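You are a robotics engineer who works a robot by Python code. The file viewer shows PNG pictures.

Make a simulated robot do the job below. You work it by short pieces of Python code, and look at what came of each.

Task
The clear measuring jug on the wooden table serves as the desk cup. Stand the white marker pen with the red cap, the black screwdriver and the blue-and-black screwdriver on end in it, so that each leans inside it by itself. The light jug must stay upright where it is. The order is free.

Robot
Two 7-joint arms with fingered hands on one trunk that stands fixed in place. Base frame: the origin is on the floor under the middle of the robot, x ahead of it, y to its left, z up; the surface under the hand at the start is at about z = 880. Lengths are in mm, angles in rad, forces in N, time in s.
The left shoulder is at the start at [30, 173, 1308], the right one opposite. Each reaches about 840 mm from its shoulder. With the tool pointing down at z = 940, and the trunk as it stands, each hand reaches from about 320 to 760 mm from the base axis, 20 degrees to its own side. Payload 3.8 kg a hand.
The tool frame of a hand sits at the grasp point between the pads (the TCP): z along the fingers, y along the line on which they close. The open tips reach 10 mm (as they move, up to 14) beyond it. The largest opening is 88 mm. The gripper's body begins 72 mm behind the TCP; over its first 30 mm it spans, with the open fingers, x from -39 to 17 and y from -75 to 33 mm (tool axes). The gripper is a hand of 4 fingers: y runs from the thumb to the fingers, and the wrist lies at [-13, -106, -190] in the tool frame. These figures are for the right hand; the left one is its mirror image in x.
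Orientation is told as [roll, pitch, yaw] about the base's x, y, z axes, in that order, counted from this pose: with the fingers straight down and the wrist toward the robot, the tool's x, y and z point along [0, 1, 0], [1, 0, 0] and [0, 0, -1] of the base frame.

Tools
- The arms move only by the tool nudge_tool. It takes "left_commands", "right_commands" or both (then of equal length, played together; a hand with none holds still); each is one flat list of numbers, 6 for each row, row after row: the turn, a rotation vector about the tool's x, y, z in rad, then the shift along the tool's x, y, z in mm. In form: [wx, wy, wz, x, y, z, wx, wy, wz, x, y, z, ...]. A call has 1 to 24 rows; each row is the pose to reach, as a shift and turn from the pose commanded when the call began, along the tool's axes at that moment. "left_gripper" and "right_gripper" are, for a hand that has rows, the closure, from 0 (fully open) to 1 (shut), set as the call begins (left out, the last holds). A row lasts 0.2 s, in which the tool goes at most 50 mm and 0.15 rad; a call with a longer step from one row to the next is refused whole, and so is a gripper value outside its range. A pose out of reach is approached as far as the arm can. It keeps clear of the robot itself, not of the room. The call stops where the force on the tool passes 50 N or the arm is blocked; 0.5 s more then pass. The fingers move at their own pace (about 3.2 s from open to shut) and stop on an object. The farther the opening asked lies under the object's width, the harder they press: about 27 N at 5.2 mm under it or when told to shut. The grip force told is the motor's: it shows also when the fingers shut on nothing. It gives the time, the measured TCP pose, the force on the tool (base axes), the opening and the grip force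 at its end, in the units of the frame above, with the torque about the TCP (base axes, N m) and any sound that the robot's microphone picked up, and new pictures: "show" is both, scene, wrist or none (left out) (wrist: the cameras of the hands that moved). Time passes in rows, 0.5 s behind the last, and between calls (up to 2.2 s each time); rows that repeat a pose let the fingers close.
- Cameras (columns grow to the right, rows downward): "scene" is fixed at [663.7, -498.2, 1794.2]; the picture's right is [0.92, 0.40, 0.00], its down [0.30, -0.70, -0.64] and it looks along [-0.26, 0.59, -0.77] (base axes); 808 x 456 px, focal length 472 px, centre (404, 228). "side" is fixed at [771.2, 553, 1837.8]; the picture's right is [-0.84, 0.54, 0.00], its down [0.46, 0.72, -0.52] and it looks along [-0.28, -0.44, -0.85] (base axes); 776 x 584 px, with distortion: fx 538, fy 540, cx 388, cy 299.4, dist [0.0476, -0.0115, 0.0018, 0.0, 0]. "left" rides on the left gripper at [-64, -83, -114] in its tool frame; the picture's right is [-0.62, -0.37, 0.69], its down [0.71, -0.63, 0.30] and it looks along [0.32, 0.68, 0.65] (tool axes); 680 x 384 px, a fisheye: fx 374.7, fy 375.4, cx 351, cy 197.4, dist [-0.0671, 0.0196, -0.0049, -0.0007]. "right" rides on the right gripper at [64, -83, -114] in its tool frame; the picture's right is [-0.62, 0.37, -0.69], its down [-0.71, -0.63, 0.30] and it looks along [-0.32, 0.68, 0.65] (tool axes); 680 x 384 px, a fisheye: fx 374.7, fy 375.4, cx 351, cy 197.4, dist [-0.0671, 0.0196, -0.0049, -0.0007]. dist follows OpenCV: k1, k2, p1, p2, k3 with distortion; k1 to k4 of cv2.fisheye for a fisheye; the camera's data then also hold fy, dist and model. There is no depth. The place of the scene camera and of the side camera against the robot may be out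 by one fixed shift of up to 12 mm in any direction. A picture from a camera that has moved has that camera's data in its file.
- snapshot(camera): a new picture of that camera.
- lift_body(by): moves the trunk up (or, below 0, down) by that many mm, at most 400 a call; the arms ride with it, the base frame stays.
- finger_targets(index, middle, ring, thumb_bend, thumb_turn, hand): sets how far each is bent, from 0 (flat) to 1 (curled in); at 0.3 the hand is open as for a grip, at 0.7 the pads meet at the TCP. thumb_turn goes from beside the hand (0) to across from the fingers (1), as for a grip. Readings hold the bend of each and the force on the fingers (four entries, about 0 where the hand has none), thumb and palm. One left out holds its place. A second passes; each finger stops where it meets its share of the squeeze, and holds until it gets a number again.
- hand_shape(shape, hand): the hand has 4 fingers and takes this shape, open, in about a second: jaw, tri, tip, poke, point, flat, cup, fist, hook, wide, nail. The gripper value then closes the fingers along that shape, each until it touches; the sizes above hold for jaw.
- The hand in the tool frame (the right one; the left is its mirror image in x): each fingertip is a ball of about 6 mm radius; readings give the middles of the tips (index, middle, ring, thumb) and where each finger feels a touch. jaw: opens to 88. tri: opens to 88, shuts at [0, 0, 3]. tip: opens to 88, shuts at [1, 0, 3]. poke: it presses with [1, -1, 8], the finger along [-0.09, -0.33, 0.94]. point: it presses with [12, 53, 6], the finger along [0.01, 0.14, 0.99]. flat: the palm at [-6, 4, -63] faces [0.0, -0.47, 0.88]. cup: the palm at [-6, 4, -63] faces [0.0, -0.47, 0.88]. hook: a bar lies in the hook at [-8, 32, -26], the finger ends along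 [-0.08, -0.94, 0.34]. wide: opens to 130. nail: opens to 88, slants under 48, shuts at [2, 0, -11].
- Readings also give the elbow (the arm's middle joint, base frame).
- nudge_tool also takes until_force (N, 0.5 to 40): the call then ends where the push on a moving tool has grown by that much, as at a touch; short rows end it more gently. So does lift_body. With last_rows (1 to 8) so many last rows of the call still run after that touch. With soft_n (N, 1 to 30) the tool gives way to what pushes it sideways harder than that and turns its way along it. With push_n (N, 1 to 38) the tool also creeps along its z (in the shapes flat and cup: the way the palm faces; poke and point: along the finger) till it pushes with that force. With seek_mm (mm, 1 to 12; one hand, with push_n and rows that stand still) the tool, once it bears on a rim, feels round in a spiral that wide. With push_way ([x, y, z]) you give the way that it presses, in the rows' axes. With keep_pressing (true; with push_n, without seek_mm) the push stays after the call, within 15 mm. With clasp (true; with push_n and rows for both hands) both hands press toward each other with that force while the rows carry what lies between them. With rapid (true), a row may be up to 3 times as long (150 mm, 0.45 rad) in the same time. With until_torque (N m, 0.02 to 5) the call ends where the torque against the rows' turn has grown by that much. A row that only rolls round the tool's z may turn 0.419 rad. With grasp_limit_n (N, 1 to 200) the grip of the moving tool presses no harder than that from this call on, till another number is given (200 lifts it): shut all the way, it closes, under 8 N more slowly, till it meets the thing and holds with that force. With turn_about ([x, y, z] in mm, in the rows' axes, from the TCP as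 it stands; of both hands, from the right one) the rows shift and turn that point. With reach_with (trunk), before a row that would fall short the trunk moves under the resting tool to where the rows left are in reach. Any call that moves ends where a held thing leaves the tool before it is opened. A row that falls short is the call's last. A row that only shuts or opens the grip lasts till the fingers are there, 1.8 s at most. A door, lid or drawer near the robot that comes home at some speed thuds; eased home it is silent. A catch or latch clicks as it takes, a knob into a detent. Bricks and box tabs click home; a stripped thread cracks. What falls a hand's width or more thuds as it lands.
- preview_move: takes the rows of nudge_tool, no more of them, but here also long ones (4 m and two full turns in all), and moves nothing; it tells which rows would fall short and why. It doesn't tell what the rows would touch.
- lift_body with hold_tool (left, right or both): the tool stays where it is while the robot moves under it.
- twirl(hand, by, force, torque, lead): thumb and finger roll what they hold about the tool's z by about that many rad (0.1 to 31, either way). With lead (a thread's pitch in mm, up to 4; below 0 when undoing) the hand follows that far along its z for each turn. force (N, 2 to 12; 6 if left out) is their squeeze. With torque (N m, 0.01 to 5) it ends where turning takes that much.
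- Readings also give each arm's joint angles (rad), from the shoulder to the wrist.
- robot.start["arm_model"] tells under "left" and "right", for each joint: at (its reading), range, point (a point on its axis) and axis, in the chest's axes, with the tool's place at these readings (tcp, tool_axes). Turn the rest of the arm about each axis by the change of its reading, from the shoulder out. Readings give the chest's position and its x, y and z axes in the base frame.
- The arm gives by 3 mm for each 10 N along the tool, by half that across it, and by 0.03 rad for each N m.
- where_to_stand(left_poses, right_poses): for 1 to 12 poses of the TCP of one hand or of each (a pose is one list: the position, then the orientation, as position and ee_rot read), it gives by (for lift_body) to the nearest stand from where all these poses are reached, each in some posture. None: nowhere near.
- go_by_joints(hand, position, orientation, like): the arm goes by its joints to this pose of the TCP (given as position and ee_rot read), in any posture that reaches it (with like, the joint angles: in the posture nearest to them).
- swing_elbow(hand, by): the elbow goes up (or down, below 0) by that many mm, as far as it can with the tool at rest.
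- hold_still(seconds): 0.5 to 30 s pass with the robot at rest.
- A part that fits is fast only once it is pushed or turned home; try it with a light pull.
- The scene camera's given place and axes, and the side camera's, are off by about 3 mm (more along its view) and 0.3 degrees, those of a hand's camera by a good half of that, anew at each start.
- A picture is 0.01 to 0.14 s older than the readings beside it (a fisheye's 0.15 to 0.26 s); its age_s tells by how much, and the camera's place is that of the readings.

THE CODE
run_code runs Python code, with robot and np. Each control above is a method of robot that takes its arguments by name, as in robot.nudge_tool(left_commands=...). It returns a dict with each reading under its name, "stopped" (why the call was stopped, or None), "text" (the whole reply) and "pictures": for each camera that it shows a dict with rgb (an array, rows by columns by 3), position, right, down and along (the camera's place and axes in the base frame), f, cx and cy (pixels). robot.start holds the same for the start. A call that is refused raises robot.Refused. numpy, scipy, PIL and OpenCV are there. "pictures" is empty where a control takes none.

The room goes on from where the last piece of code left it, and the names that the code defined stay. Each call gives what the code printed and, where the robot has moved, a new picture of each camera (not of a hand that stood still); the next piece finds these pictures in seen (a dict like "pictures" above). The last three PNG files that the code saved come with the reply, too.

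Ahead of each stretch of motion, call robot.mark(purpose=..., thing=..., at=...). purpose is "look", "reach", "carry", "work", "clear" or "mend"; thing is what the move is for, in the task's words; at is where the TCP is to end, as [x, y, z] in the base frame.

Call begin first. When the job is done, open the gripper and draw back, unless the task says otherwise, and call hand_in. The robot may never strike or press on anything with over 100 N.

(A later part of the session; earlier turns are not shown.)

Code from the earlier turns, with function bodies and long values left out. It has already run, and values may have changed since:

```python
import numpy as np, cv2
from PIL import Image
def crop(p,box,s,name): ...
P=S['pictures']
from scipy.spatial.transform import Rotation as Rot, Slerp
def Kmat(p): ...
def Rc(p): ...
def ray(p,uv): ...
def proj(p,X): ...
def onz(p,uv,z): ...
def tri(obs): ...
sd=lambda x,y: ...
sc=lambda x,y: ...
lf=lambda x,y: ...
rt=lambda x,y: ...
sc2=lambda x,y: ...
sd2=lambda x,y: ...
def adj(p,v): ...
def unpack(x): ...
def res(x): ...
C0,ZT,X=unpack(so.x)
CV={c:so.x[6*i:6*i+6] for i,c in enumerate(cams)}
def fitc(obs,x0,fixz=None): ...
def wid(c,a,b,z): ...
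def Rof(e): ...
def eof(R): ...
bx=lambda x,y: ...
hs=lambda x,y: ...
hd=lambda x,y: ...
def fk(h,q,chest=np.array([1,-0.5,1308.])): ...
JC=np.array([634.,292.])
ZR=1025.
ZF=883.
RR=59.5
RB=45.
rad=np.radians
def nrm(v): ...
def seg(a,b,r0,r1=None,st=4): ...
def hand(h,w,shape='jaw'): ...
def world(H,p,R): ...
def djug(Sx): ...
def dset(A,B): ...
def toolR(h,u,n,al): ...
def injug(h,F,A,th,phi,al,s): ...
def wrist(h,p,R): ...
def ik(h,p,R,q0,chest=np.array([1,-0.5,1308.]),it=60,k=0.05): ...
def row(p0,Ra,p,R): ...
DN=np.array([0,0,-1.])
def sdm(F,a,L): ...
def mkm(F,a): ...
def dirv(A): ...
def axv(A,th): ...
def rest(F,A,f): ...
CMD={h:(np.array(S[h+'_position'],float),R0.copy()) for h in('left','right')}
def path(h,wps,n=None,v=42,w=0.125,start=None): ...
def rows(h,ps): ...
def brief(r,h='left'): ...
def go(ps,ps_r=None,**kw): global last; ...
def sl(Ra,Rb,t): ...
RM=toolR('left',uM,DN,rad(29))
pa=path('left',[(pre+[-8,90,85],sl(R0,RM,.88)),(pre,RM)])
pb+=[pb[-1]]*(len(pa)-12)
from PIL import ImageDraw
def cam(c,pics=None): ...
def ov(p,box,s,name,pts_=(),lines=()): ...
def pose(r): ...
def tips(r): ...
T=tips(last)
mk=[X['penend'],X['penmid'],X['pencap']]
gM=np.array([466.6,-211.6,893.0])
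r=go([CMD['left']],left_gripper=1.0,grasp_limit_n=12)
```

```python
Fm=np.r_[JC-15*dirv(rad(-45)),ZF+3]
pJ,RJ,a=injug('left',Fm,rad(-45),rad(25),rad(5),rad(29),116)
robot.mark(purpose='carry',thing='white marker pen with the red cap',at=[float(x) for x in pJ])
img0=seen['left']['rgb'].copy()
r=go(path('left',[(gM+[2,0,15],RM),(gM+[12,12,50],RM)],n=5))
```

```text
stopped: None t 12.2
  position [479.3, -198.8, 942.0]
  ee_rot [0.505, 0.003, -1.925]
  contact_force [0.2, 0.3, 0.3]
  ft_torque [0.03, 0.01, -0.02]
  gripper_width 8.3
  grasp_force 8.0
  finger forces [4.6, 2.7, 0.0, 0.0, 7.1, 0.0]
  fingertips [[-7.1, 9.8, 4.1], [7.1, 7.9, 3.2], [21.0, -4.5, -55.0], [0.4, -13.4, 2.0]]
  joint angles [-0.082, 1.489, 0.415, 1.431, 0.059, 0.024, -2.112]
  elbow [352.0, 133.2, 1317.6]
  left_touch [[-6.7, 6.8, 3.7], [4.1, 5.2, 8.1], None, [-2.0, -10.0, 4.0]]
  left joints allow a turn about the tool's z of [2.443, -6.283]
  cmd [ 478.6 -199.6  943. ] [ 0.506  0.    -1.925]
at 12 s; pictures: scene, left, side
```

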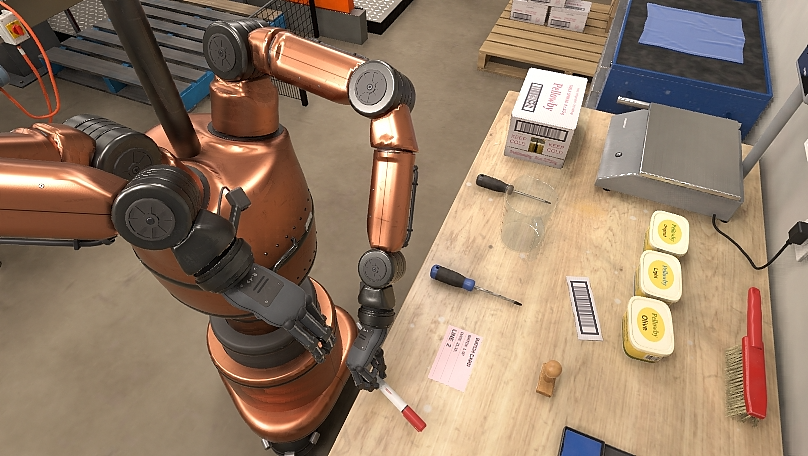

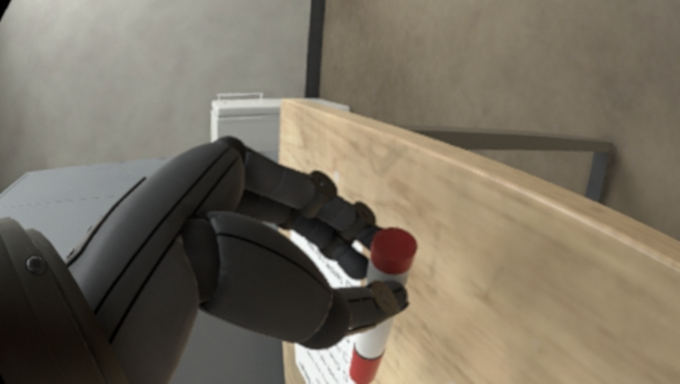

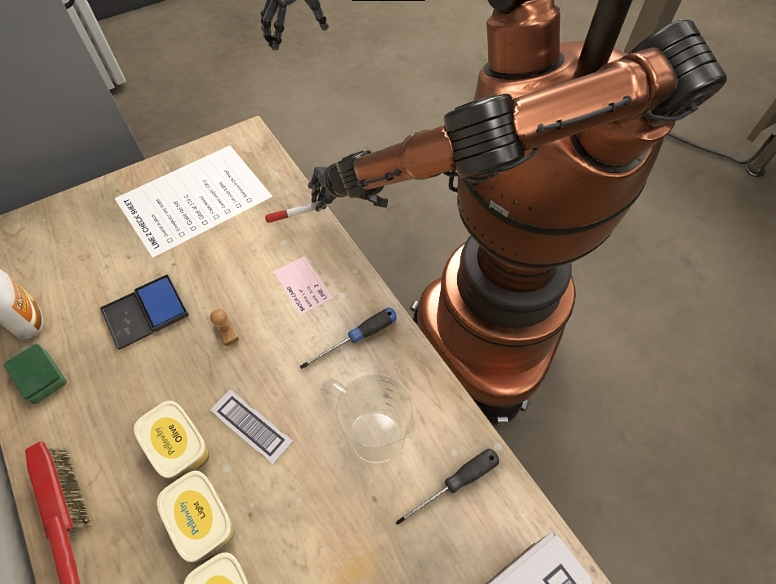

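```python
T=tips(last)
ov(cam('left'),(300,150,540,384),4,'a.png',list(T))
ov(cam('scene'),(320,330,440,450),7,'b.png',list(T))
ov(cam('side'),(250,140,390,240),7,'c.png',list(T))
s1=robot.snapshot(camera='left');print(s1.keys(),s1.get('t'),s1.get('left_gripper_width'))
def redc(im):
    m=((im[...,0].astype(int)-im[...,1]>60)&(im[...,1]<80)).astype(np.uint8);n,l,st,c=cv2.connectedComponentsWithStats(m);return [(c[i].round(1),st[i,4]) for i in range(1,n) if st[i,4]>60]
print(redc(img0),redc(seen['left']['rgb']),redc(s1['pictures']['left']['rgb']))
```

```text
dict_keys(['stopped', 'text', 'taken', 'pictures']) None None
[(array([399.3, 245.5]), np.int32(488)), (array([336.4, 371.4]), np.int32(501))] [(array([405.5, 239.7]), np.int32(151)), (array([361.7, 369.4]), np.int32(462))] [(array([404. , 241.7]), np.int32(298)), (array([361.9, 369.4]), np.int32(429))]
at 12 s; pictures: a.png, b.png, c.png
```

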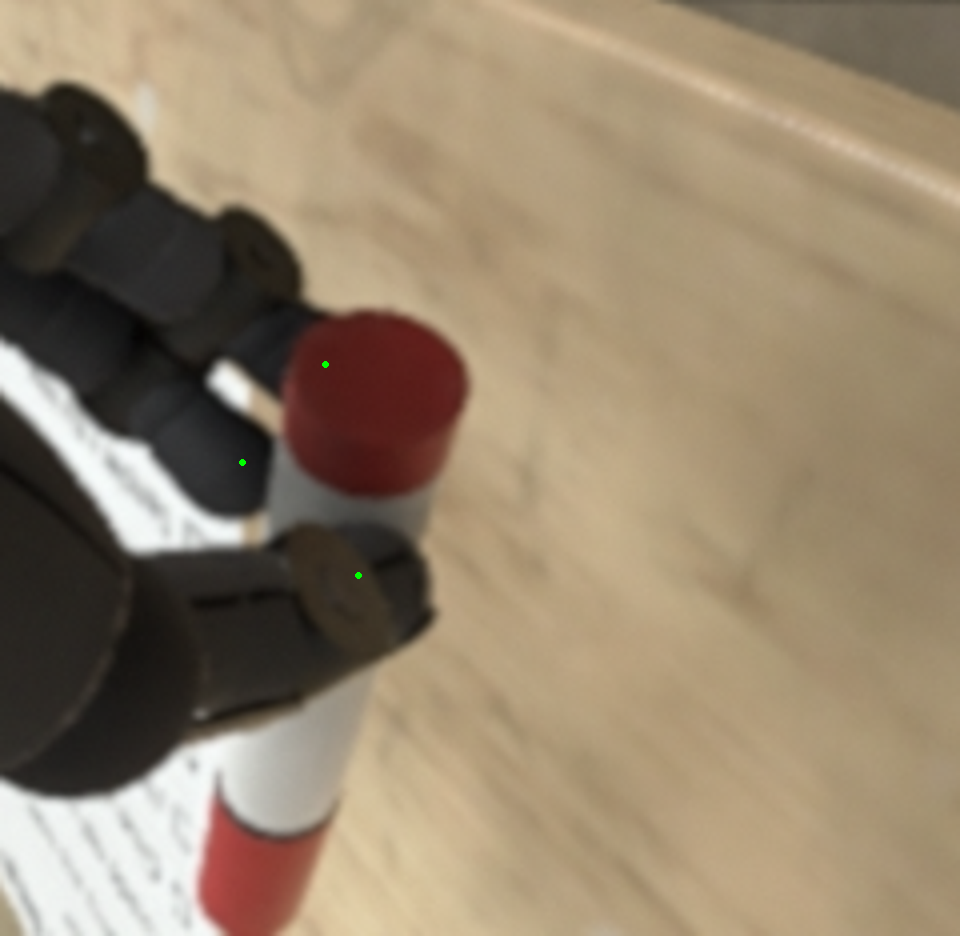

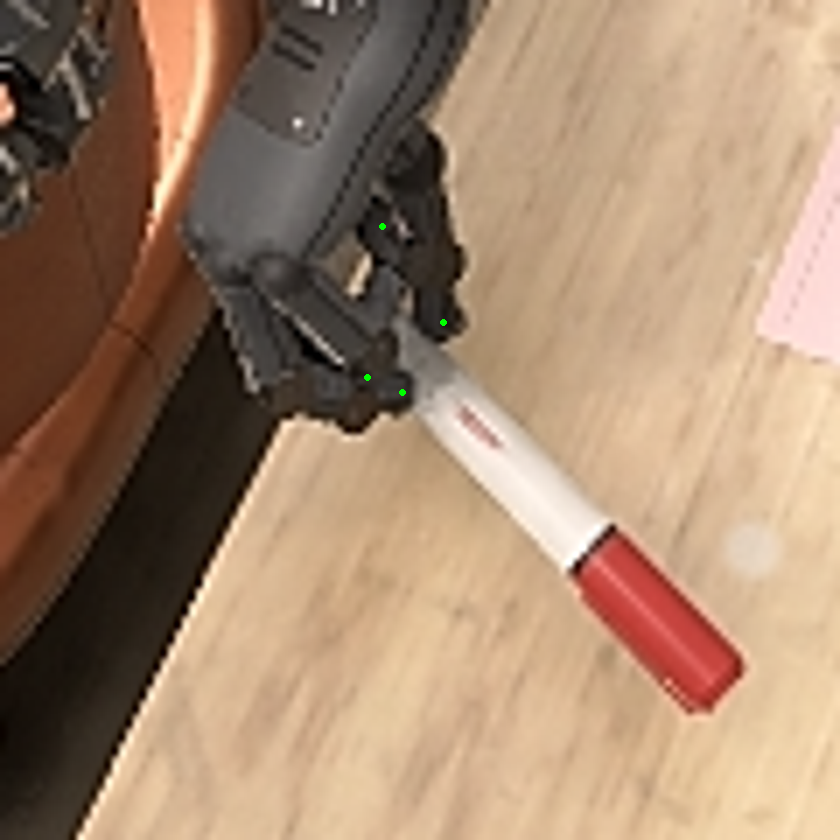

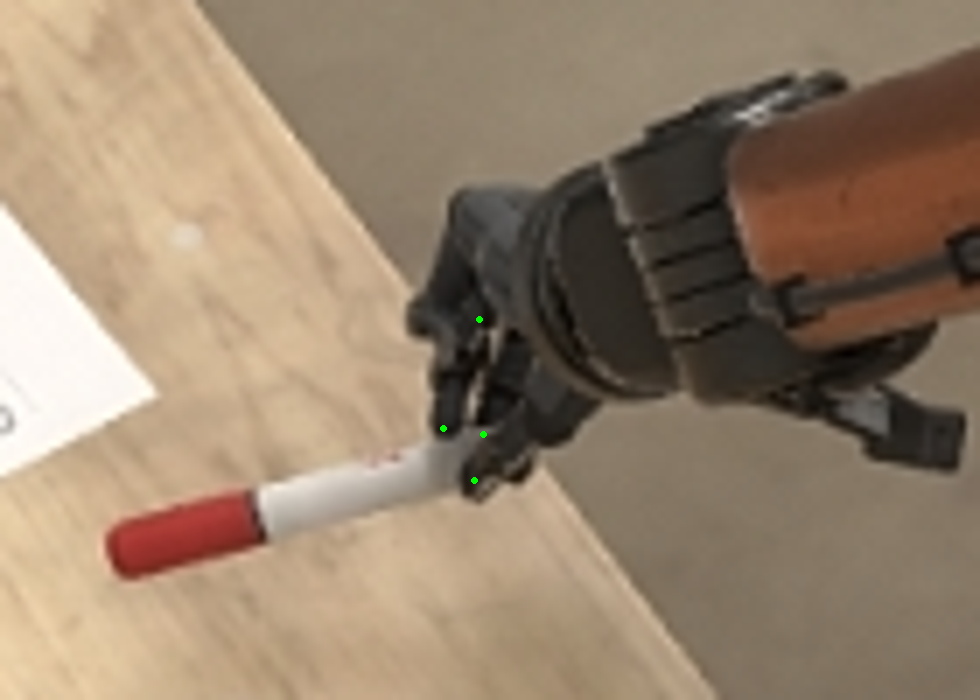

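```python
p,R=pose(last)
mid,e=tri([(cam('scene'),(320+592/7,330+548/7)),(cam('side'),(250+258/7,140+515/7)),(cam('left'),(300+278/4,150+790/4))]);print(mid,e,R.T@(mid-p))
cap,e=tri([(cam('scene'),(320+724/7,330+696/7)),(cam('side'),(250+108/7,140+553/7))]);print(cap,e,R.T@(cap-p))
o,d=ray(cam('left'),(300+377/4,150+377/4));ts=np.linspace(100,180,801);c=o+ts[:,None]*d;end=c[np.argmin(abs(np.linalg.norm(c-cap,axis=1)-136.6))];print(end,R.T@(end-p))
ft=R.T@(cap-p);ut=nrm(R.T@(cap-end));print(ft,ut,np.degrees(np.arcsin(ut[2])))
def place(ft,ut,F,A,th,phi):
    a=axv(A,th);n=Rot.from_rotvec(a*phi).apply(np.r_[np.cos(th)*dirv(A),-np.sin(th)])
    nt=nrm(np.array([0,0,1.])-ut*ut[2]);R=np.c_[-a,n,np.cross(-a,n)]@np.c_[ut,nt,np.cross(ut,nt)].T
    return np.array(F)-R@ft,R
for f,th in((-15,20),(-15,22),(-15,25),(-10,20)):
  for phi in (0,8,15):
    pJ,RJ=place(ft,ut,np.r_[JC+f*dirv(rad(-45)),ZF+3],rad(-45),rad(th),rad(phi))
    print(f,th,phi,pJ,[round(float(djug(world(hand('left',w,'tri'),pJ,RJ)).min()),1) for w in (10,28)])
```

```text
[ 544.675 -220.522  927.102] [1.9, 0.9, 2.4] [53.045 -2.257 46.355]
[ 588.275 -240.123  918.664] [0.9, 0.9] [90.706  1.031 76.805]
[ 463.846 -188.127  940.496] [-16.659  -4.646  -7.475]
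[90.706  1.031 76.805] [0.786 0.042 0.617] 38.092568071764575
-15 20 0 [651.752 279.566 999.105] [10.0, 10.0]
-15 20 8 [650.961 279.413 999.268] [12.3, 12.3]
-15 20 15 [650.288 279.19  999.385] [13.3, 11.2]
-15 22 0 [654.527 276.791 997.767] [13.8, 9.5]
-15 22 8 [653.741 276.633 997.947] [16.8, 13.3]
-15 22 15 [653.07  276.407 998.074] [13.8, 9.4]
-15 25 0 [658.624 272.693 995.507] [9.7, 5.2]
-15 25 8 [657.845 272.529 995.709] [11.5, 8.5]
-15 25 15 [657.18  272.298 995.853] [10.0, 5.7]
-10 20 0 [655.287 276.03  999.105] [13.1, 9.3]
-10 20 8 [654.497 275.877 999.268] [16.0, 12.6]
-10 20 15 [653.823 275.655 999.385] [14.0, 9.6]
at 12 s; pictures: none, as the robot has not moved
```

```python
pJ,RJ=place(ft,ut,np.r_[JC-15*dirv(rad(-45)),ZF+3],rad(-45),rad(22),rad(8))
up=pJ+[0,0,165]
pa=path('left',[(np.array([560,40,1115.]),sl(RM,RJ,.55)),(up,RJ)],v=40)
clr=min(djug(mkm(p+R@ft,-R@ut)).min() for p,R in pa)
for p,R in pa: print(p.round(),(p+R@ft).round())
pv=robot.preview_move(left_commands=rows('left',pa))['text'];print(clr,pv)
if clr>12 and pv.startswith('every row'):
    r=go(pa)
```

```text
[ 480. -194.  949.] [ 590. -232.  925.]
[ 484. -183.  961.] [ 596. -214.  936.]
[ 489. -167.  978.] [ 603. -187.  952.]
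[ 494. -150.  994.] [ 609. -160.  966.]
[ 500. -133. 1010.] [ 614. -132.  979.]
[ 505. -115. 1025.] [ 619. -104.  991.]
[ 512.  -97. 1039.] [ 622.  -76. 1001.]
[ 518.  -79. 1053.] [ 625.  -49. 1010.]
[ 524.  -60. 1066.] [ 626.  -22. 1019.]
[ 531.  -42. 1077.] [ 627.    5. 1025.]
[ 537.  -23. 1088.] [ 627.   31. 1031.]
[ 544.   -3. 1098.] [ 627.   56. 1035.]
[ 551.   16. 1106.] [ 625.   80. 1038.]
[ 559.   36. 1114.] [ 624.  103. 1040.]
[ 566.   56. 1120.] [ 622.  125. 1042.]
[ 574.   77. 1127.] [ 620.  147. 1043.]
[ 582.   97. 1133.] [ 618.  167. 1044.]
[ 590.  119. 1139.] [ 617.  187. 1045.]
[ 598.  140. 1144.] [ 616.  206. 1046.]
[ 607.  162. 1149.] [ 615.  224. 1048.]
[ 616.  184. 1153.] [ 615.  241. 1049.]
[ 625.  207. 1157.] [ 616.  257. 1050.]
[ 634.  230. 1160.] [ 617.  273. 1050.]
[ 644.  253. 1162.] [ 620.  288. 1051.]
[ 650.  269. 1163.] [ 622.  298. 1051.]
[ 654.  277. 1163.] [ 623.  303. 1051.]
Traceback (most recent call last):
  File "code17", line 7, in <module>
    pv=robot.preview_move(left_commands=rows('left',pa))['text'];print(clr,pv)
       ~~~~~~~~~~~~~~~~~~^^^^^^^^^^^^^^^^^^^^^^^^^^^^^^^
Refused: commands must be a list of 6 to 144 entries
at 12 s; pictures: none, as the robot has not moved
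```

```python
pa=path('left',[(np.array([560,40,1115.]),sl(RM,RJ,.55)),(up,RJ)],v=40,n=24)
clr=min(djug(mkm(p+R@ft,-R@ut)).min() for p,R in pa)
pv=robot.preview_move(left_commands=rows('left',pa))['text'];print(clr,pv)
if clr>12 and pv.startswith('every row'):
    robot.mark(purpose='carry',thing='white marker pen with the red cap',at=[float(x) for x in pJ])
    r=go(pa)
    an=np.linspace(0,2*np.pi,60)
    def circs(): return [np.c_[JC[0]+RR*np.cos(an),JC[1]+RR*np.sin(an),an*0+ZR],np.c_[JC[0]+RB*np.cos(an),JC[1]+RB*np.sin(an),an*0+881]]
    def show(pp=(),ln=True):
        L=circs() if ln else ()
        ov(cam('left'),(200,80,600,384),3,'a.png',pp,L)
        ov(cam('scene'),(470,90,620,270),6,'b.png',pp,L)
        ov(cam('side'),(300,310,460,480),6,'c.png',pp,L)
    p,R=pose(r);show([p+R@ft,p+R@(ft-ut*136.6)])
```

```text
20.060193860275042 every row is in reach
left fingertips at the last pose, as now bent (base frame): [[666.0, 280.0, 1164.0], [654.0, 286.0, 1158.0], [613.0, 299.0, 1200.0], [646.0, 265.0, 1161.0]]
stopped: stopped in row 6 (left hand): the held thing left the tool; the commanded pose is now the measured one t 13.8
  position [505.2, -121.2, 1021.0]
  ee_rot [0.411, -0.257, -1.419]
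  contact_force [1.0, -0.2, -0.1]
  ft_torque [0.04, 0.01, 0.02]
  gripper_width 0.0
  grasp_force 7.2
  finger forces [0.0, 0.1, 0.1, 0.1, 0.1, 0.0]
  fingertips [[-7.1, 3.4, 3.1], [6.7, 2.1, 3.4], [20.0, -5.6, -46.7], [-0.4, -6.7, 3.6]]
  joint angles [0.326, 1.367, 0.712, 1.792, 0.237, -0.326, -2.121]
  elbow [343.9, 262.0, 1322.2]
  left joints allow a turn about the tool's z of [3.316, -6.283]
  stopped in row 6 (left hand) the held thing left the tool; the commanded pose is now the measured one
  cmd [ 653.741  276.633 1162.947] [-0.527 -0.026  0.961]
at 14 s; pictures: scene, left, side, a.png, b.png, c.png
```

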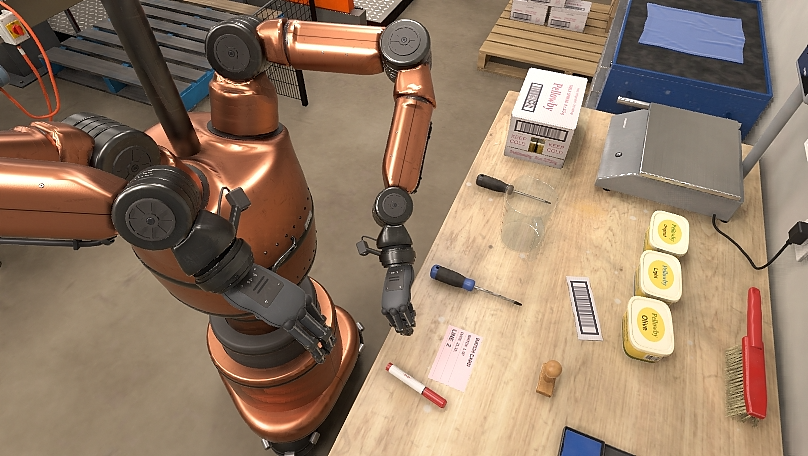

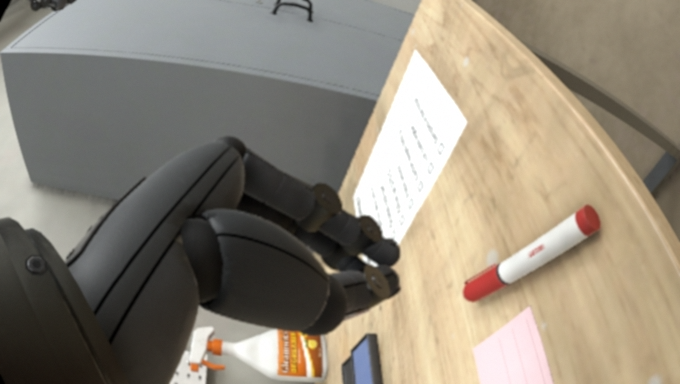

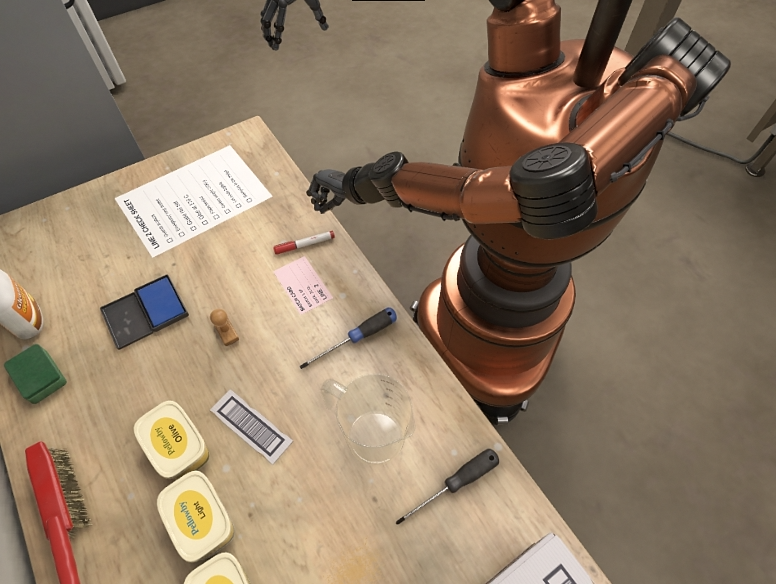

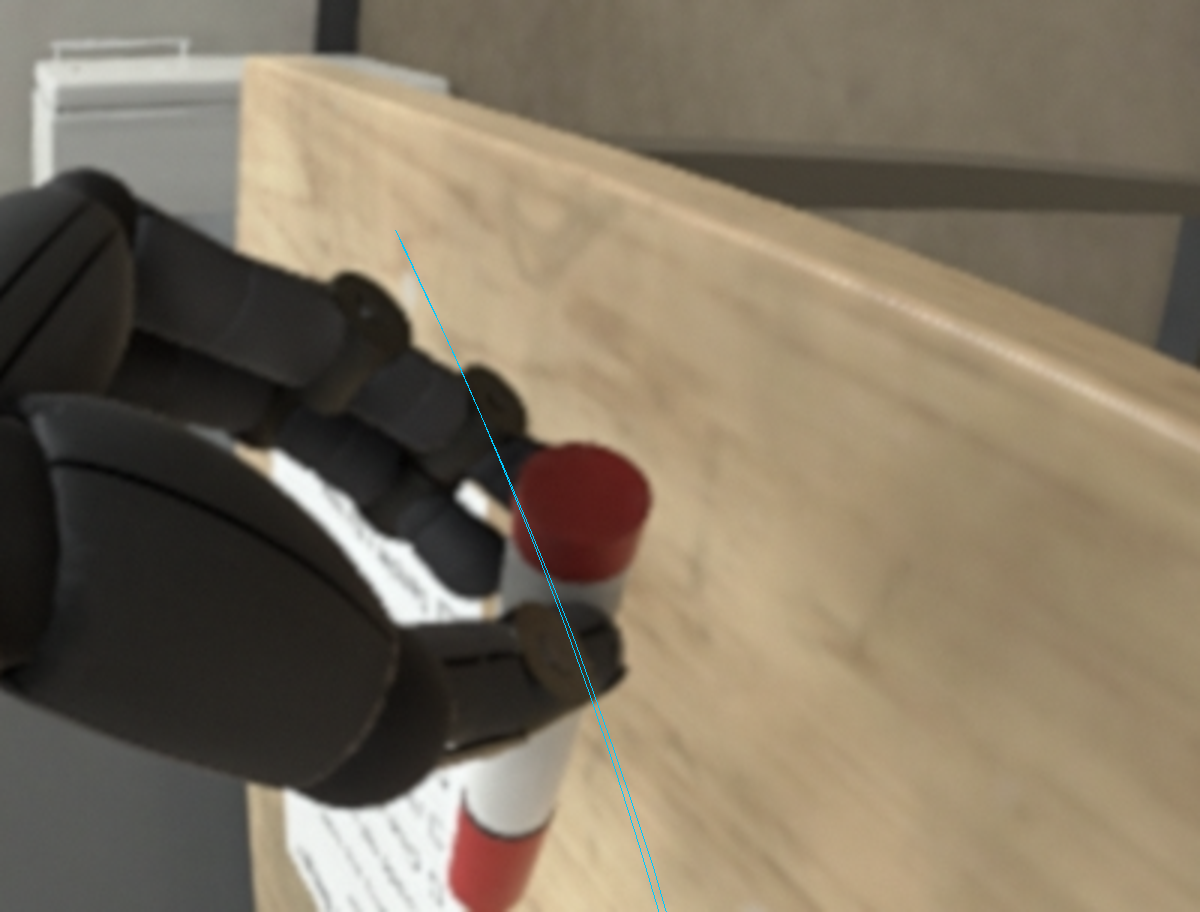

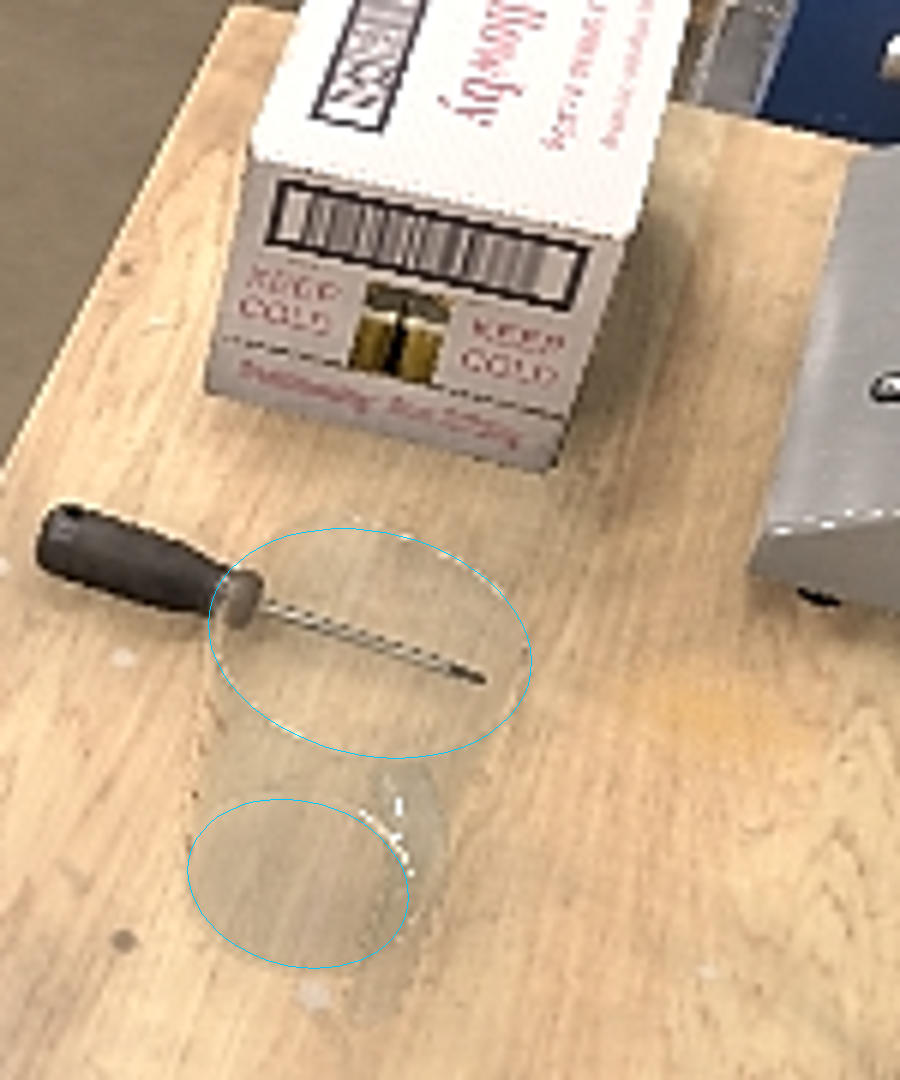

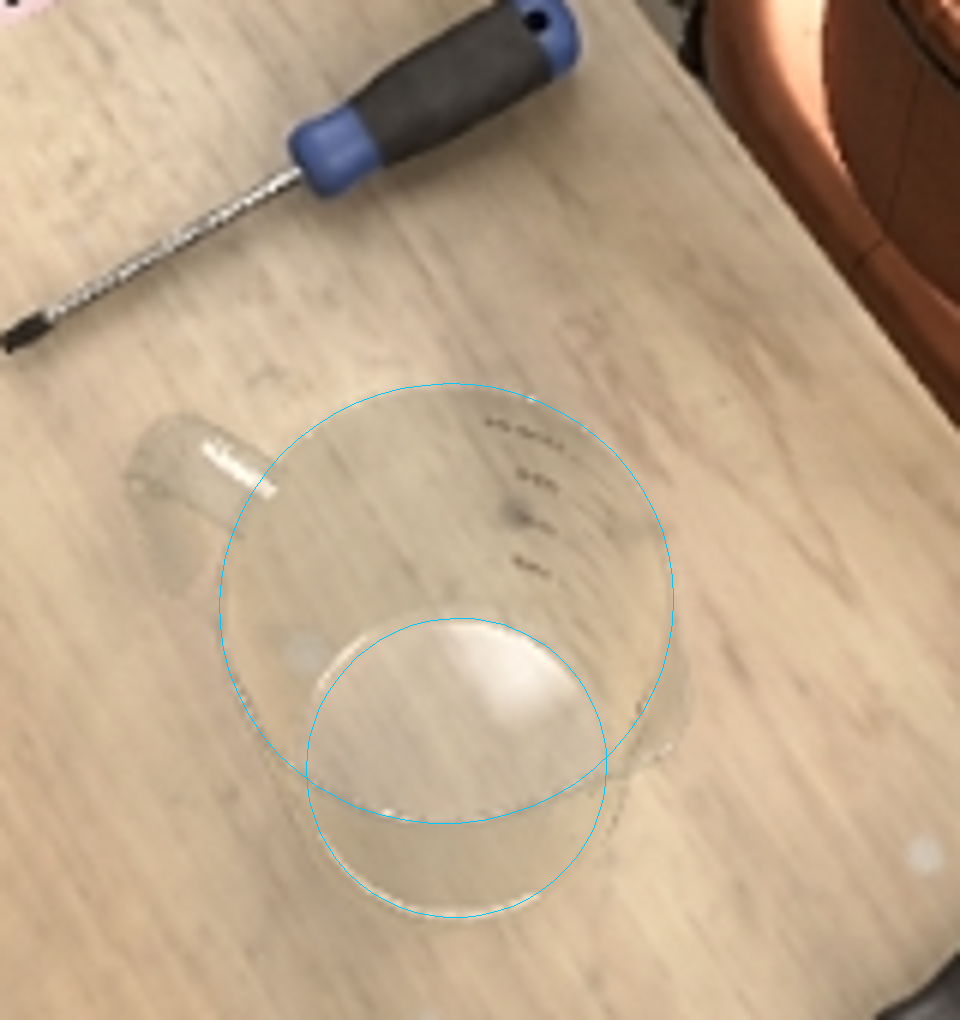

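```python
ov(cam('left'),(420,170,640,330),4,'a.png')
ov(cam('scene'),(370,340,470,430),8,'b.png')
ov(cam('side'),(260,210,350,270),9,'c.png')
for al in (0,6,12,18):
  for sh in ('tri','jaw'):
    best=None
    Hs=[hand('left',w,sh) for w in (13,26)]
    for th in (25,30,35,40):
      for f in (-35,-28,-20,-12):
        for phi in (0,10,20,30):
          for dz in range(0,45,3):
            F=np.r_[JC+f*dirv(rad(-45)),ZF+4+dz]
            p,R,a=injug('left',F,rad(-45),rad(th),rad(phi),rad(al),118)
            if min(djug(world(H,p,R)).min() for H in Hs)>6:
                if djug(mkm(F,a)).min()>1.5 and(best is None or dz<best[0]): best=(dz,th,f,phi)
                break
    print(al,sh,best)
```

```text
0 tri (36, 30, -20, 0)
0 jaw (36, 30, -20, 0)
6 tri (24, 35, -35, 10)
6 jaw (24, 35, -35, 10)
12 tri (15, 35, -35, 0)
12 jaw (15, 35, -35, 0)
18 tri (0, 35, -35, 0)
18 jaw (0, 35, -35, 0)
at 14 s; pictures: a.png, b.png, c.png
```

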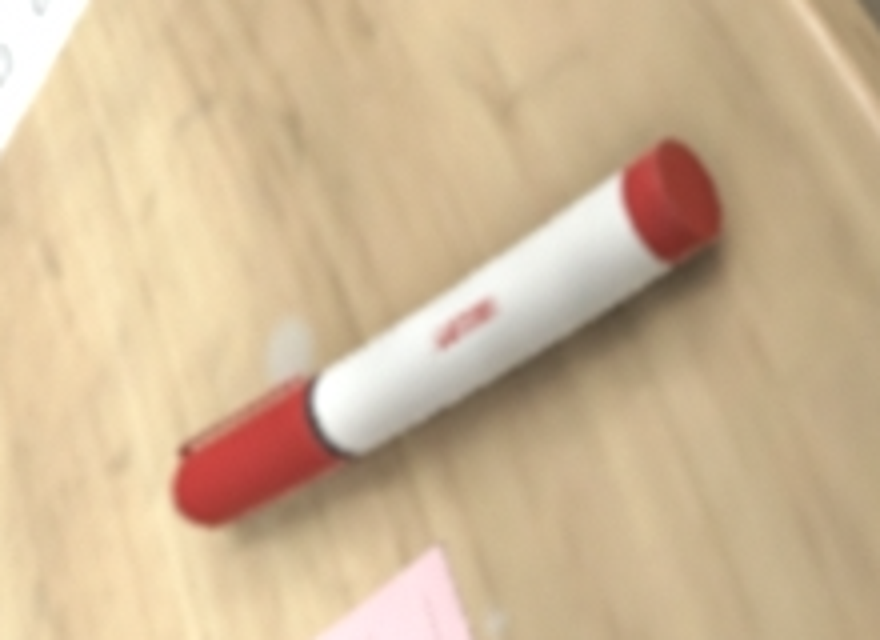

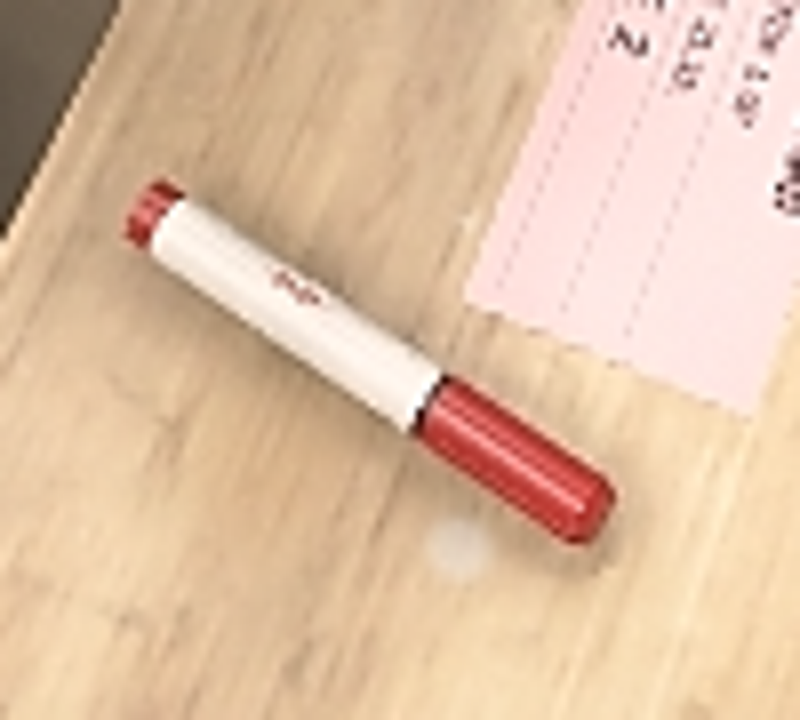

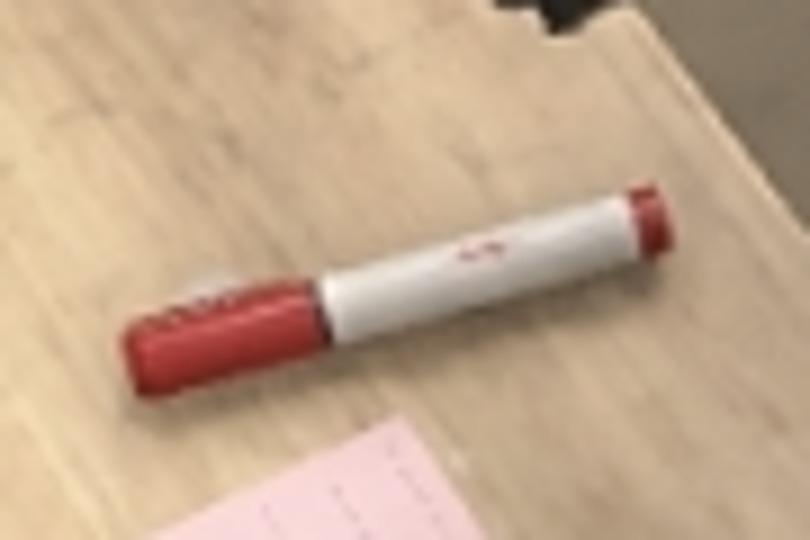

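```python
e_,e1=tri([(cam('left'),(420+688/4,170+186/4)),(cam('scene'),(370+143/8,340+207/8)),(cam('side'),(260+666/9,210+217/9))])
m_,e2=tri([(cam('left'),(420+335/4,170+416/4)),(cam('scene'),(370+430/8,340+405/8)),(cam('side'),(260+322/9,210+312/9))])
c_,e3=tri([(cam('scene'),(370+603/8,340+522/8)),(cam('side'),(260+127/9,210+362/9))])
print(e_,e1,m_,e2,c_,e3)
uM=nrm(np.r_[(c_-e_)[:2],0]);RM=toolR('left',uM,DN,rad(13))
RM=Rot.from_rotvec(-uM*rad(6)).as_matrix()@RM
tt=np.array([[-7.4,12,3.3],[7,12,3.3],[.3,-13.4,2]])@RM.T;print(tt)
gM=np.r_[(e_+uM*18)[:2],889.3]
assert tt[2,2]<-3
pa=path('left',[(gM+[0,0,30],RM),(gM+[0,0,5],RM)],n=10)+[(gM+[0,0,2],RM),(gM,RM)]
pv=robot.preview_move(left_commands=rows('left',pa))['text'];print(pv)
if pv.startswith('every row') and max(e1+e2)<4:
    robot.mark(purpose='mend',thing='white marker pen with the red cap',at=[float(x) for x in gM])
    pa=path('left',[(gM+[0,0,25],RM)],n=9)
    r=go(pa,left_gripper=0.64);print(tips(r))
```

```text
[ 473.829 -144.779  888.824] [0.6, 0.4, 0.5] [ 559.451 -163.193  890.424] [1.4, 1.2, 0.4] [ 606.485 -174.545  891.203] [0.5, 0.5]
[[ -9.036 -10.726  -3.599]
 [  4.729 -13.468  -0.377]
 [  3.599  12.649  -3.272]]
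every row is in reach
left fingertips at the last pose, as now bent (base frame): [[484.0, -150.0, 885.0], [498.0, -152.0, 889.0], [503.0, -139.0, 939.0], [493.0, -143.0, 886.0]]
stopped: None t 16.1
  position [490.1, -147.5, 914.7]
  ee_rot [0.23, -0.107, -1.792]
  contact_force [0.1, -0.1, 0.3]
  ft_torque [-0.02, -0.01, -0.01]
  gripper_width 30.8
  grasp_force 0.1
  finger forces [0.0, 0.0, 0.0, 0.0, 0.0, 0.0]
  fingertips [[-7.3, 22.2, 2.6], [6.9, 22.5, 3.3], [20.0, -5.6, -46.7], [0.0, -22.2, 3.0]]
  joint angles [0.009, 1.534, 0.36, 1.264, 0.23, 0.323, -2.082]
  elbow [355.2, 156.0, 1293.5]
  left joints allow a turn about the tool's z of [1.047, -3.665]
  cmd [ 491.392 -148.72   914.3  ] [ 0.227 -0.105 -1.792]
[[ 478.802 -168.043  912.899]
 [ 492.442 -171.136  915.472]
 [ 501.106 -138.792  963.846]
 [ 495.542 -126.419  909.425]]
at 16 s; pictures: scene, left, side
```

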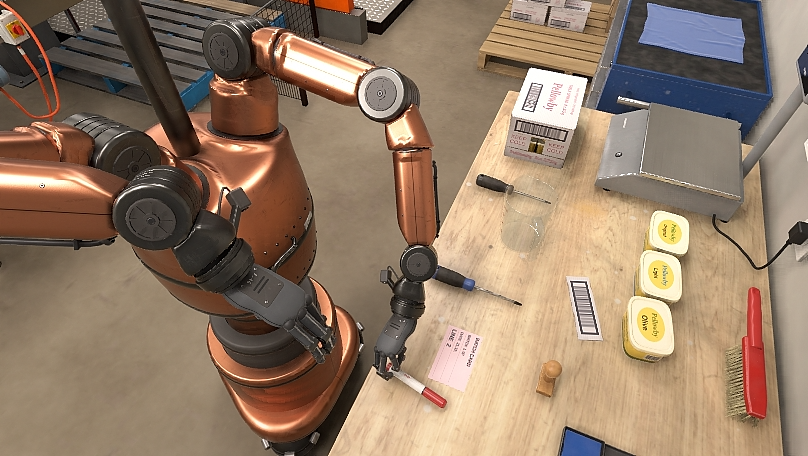

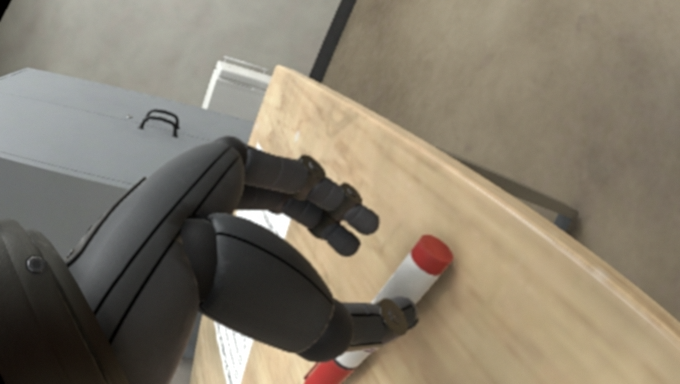

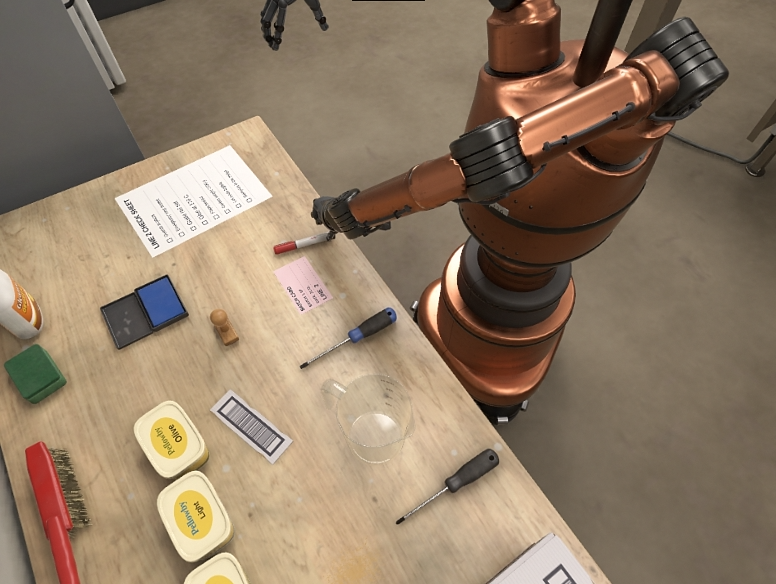

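```python
gM[2]=889.6
r=go([(gM+[0,0,z],RM) for z in (20,15,10,6,3,1,0)],until_force=6);print(tips(r))
r=go([CMD['left']],left_gripper=1.0,grasp_limit_n=9);print(tips(r))
```

```text
stopped: stopped in row 7 (left hand): the force on the tool changed by as much as was asked; the commanded pose now lies on the row's line, as far along as the tool got t 18.4
  position [491.0, -147.5, 893.0]
  ee_rot [0.23, -0.106, -1.79]
  contact_force [0.3, 0.0, 1.3]
  ft_torque [0.06, 0.01, 0.03]
  gripper_width 31.3
  grasp_force 0.1
  finger forces [0.0, 0.1, 0.0, 0.1, 1.5, 0.0]
  fingertips [[-7.3, 22.2, 2.6], [6.9, 22.5, 3.3], [20.0, -5.6, -46.7], [0.5, -21.9, 1.7]]
  joint angles [0.017, 1.599, 0.363, 1.199, 0.215, 0.332, -2.098]
  elbow [354.4, 151.7, 1274.4]
  left_touch [None, None, None, [-3.0, -25.4, 10.2]]
  left joints allow a turn about the tool's z of [0.873, -3.491]
  stopped in row 7 (left hand) the force on the tool changed by as much as was asked; the commanded pose now lies on the row's line, as far along as the tool got
  cmd [ 491.392 -148.72   889.6  ] [ 0.227 -0.105 -1.792]
[[ 479.744 -168.064  891.177]
 [ 493.389 -171.132  893.75 ]
 [ 501.977 -138.818  942.156]
 [ 496.553 -126.593  889.15 ]]
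stopped: None t 20.1
  position [491.0, -147.6, 892.5]
  ee_rot [0.23, -0.106, -1.791]
  contact_force [0.1, -0.3, 0.0]
  ft_torque [-0.01, 0.0, 0.04]
  gripper_width 11.4
  grasp_force 8.6
  finger forces [4.4, 4.3, 0.0, 0.1, 8.6, 0.0]
  fingertips [[-6.5, 11.2, 2.5], [8.3, 11.8, 2.9], [21.0, -6.6, -51.3], [0.2, -12.7, 2.8]]
  joint angles [0.021, 1.6, 0.365, 1.199, 0.213, 0.332, -2.1]
  elbow [350.5, 154.0, 1271.0]
  left_mean force [-0.12, 0.09, 0.56]
  left_touch [[-7.9, 8.4, 3.8], [7.7, 8.4, 3.4], None, [-0.1, -8.9, 2.9]]
  right_mean force [0.19, -0.15, 0.06]
  left joints allow a turn about the tool's z of [0.873, -3.491]
  cmd [ 491.  -147.5  893. ] [ 0.23  -0.106 -1.79 ]
[[ 482.857 -157.615  889.791]
 [ 496.947 -161.056  892.822]
 [ 502.239 -137.456  946.231]
 [ 494.509 -135.735  888.491]]
at 20 s; pictures: scene, left, side
```

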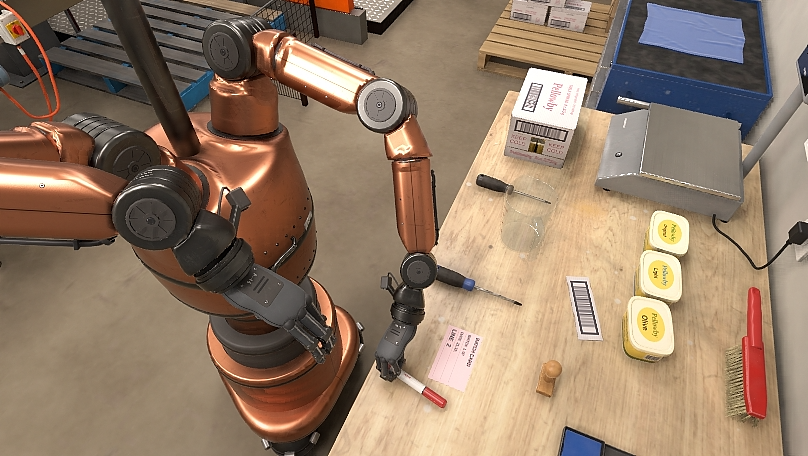

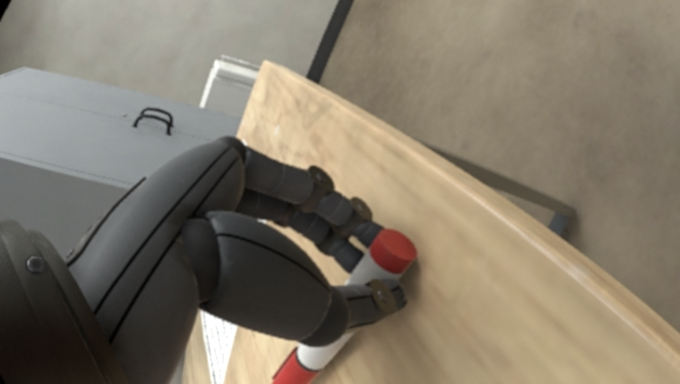

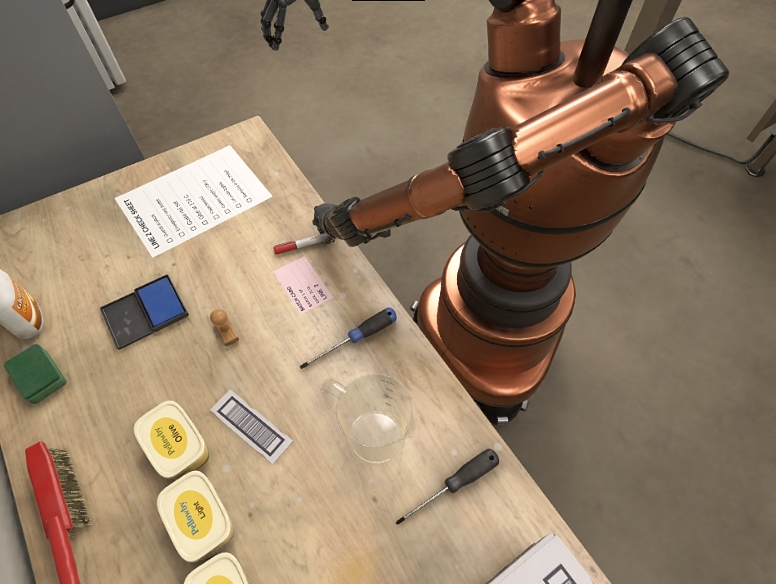

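```python
robot.mark(purpose='carry',thing='white marker pen with the red cap',at=[655.,272.,995.])
p0,Rg=CMD['left']
r=go([(p0+d,Rg) for d in np.array([[0,0,4],[0,0,12],[1,2,20],[2,5,26]])])
```

```text
stopped: None t 21.3
  position [493.9, -144.3, 920.1]
  ee_rot [0.23, -0.106, -1.79]
  contact_force [-0.9, -0.6, 0.4]
  ft_torque [-0.01, -0.02, 0.0]
  gripper_width 11.4
  grasp_force 9.2
  finger forces [4.5, 3.8, 0.0, 0.0, 8.6, 0.1]
  fingertips [[-6.5, 11.2, 2.5], [7.6, 10.8, 2.6], [20.7, -4.6, -55.1], [0.2, -12.7, 2.8]]
  joint angles [0.016, 1.524, 0.363, 1.269, 0.216, 0.33, -2.07]
  elbow [353.4, 158.8, 1296.2]
  left_touch [[-6.3, 7.8, 2.5], [7.2, 8.2, 4.5], None, [0.2, -8.5, 2.9]]
  left joints allow a turn about the tool's z of [1.047, -3.665]
  cmd [ 493.  -142.5  919. ] [ 0.23  -0.106 -1.79 ]
at 21 s; pictures: scene, left, side
```

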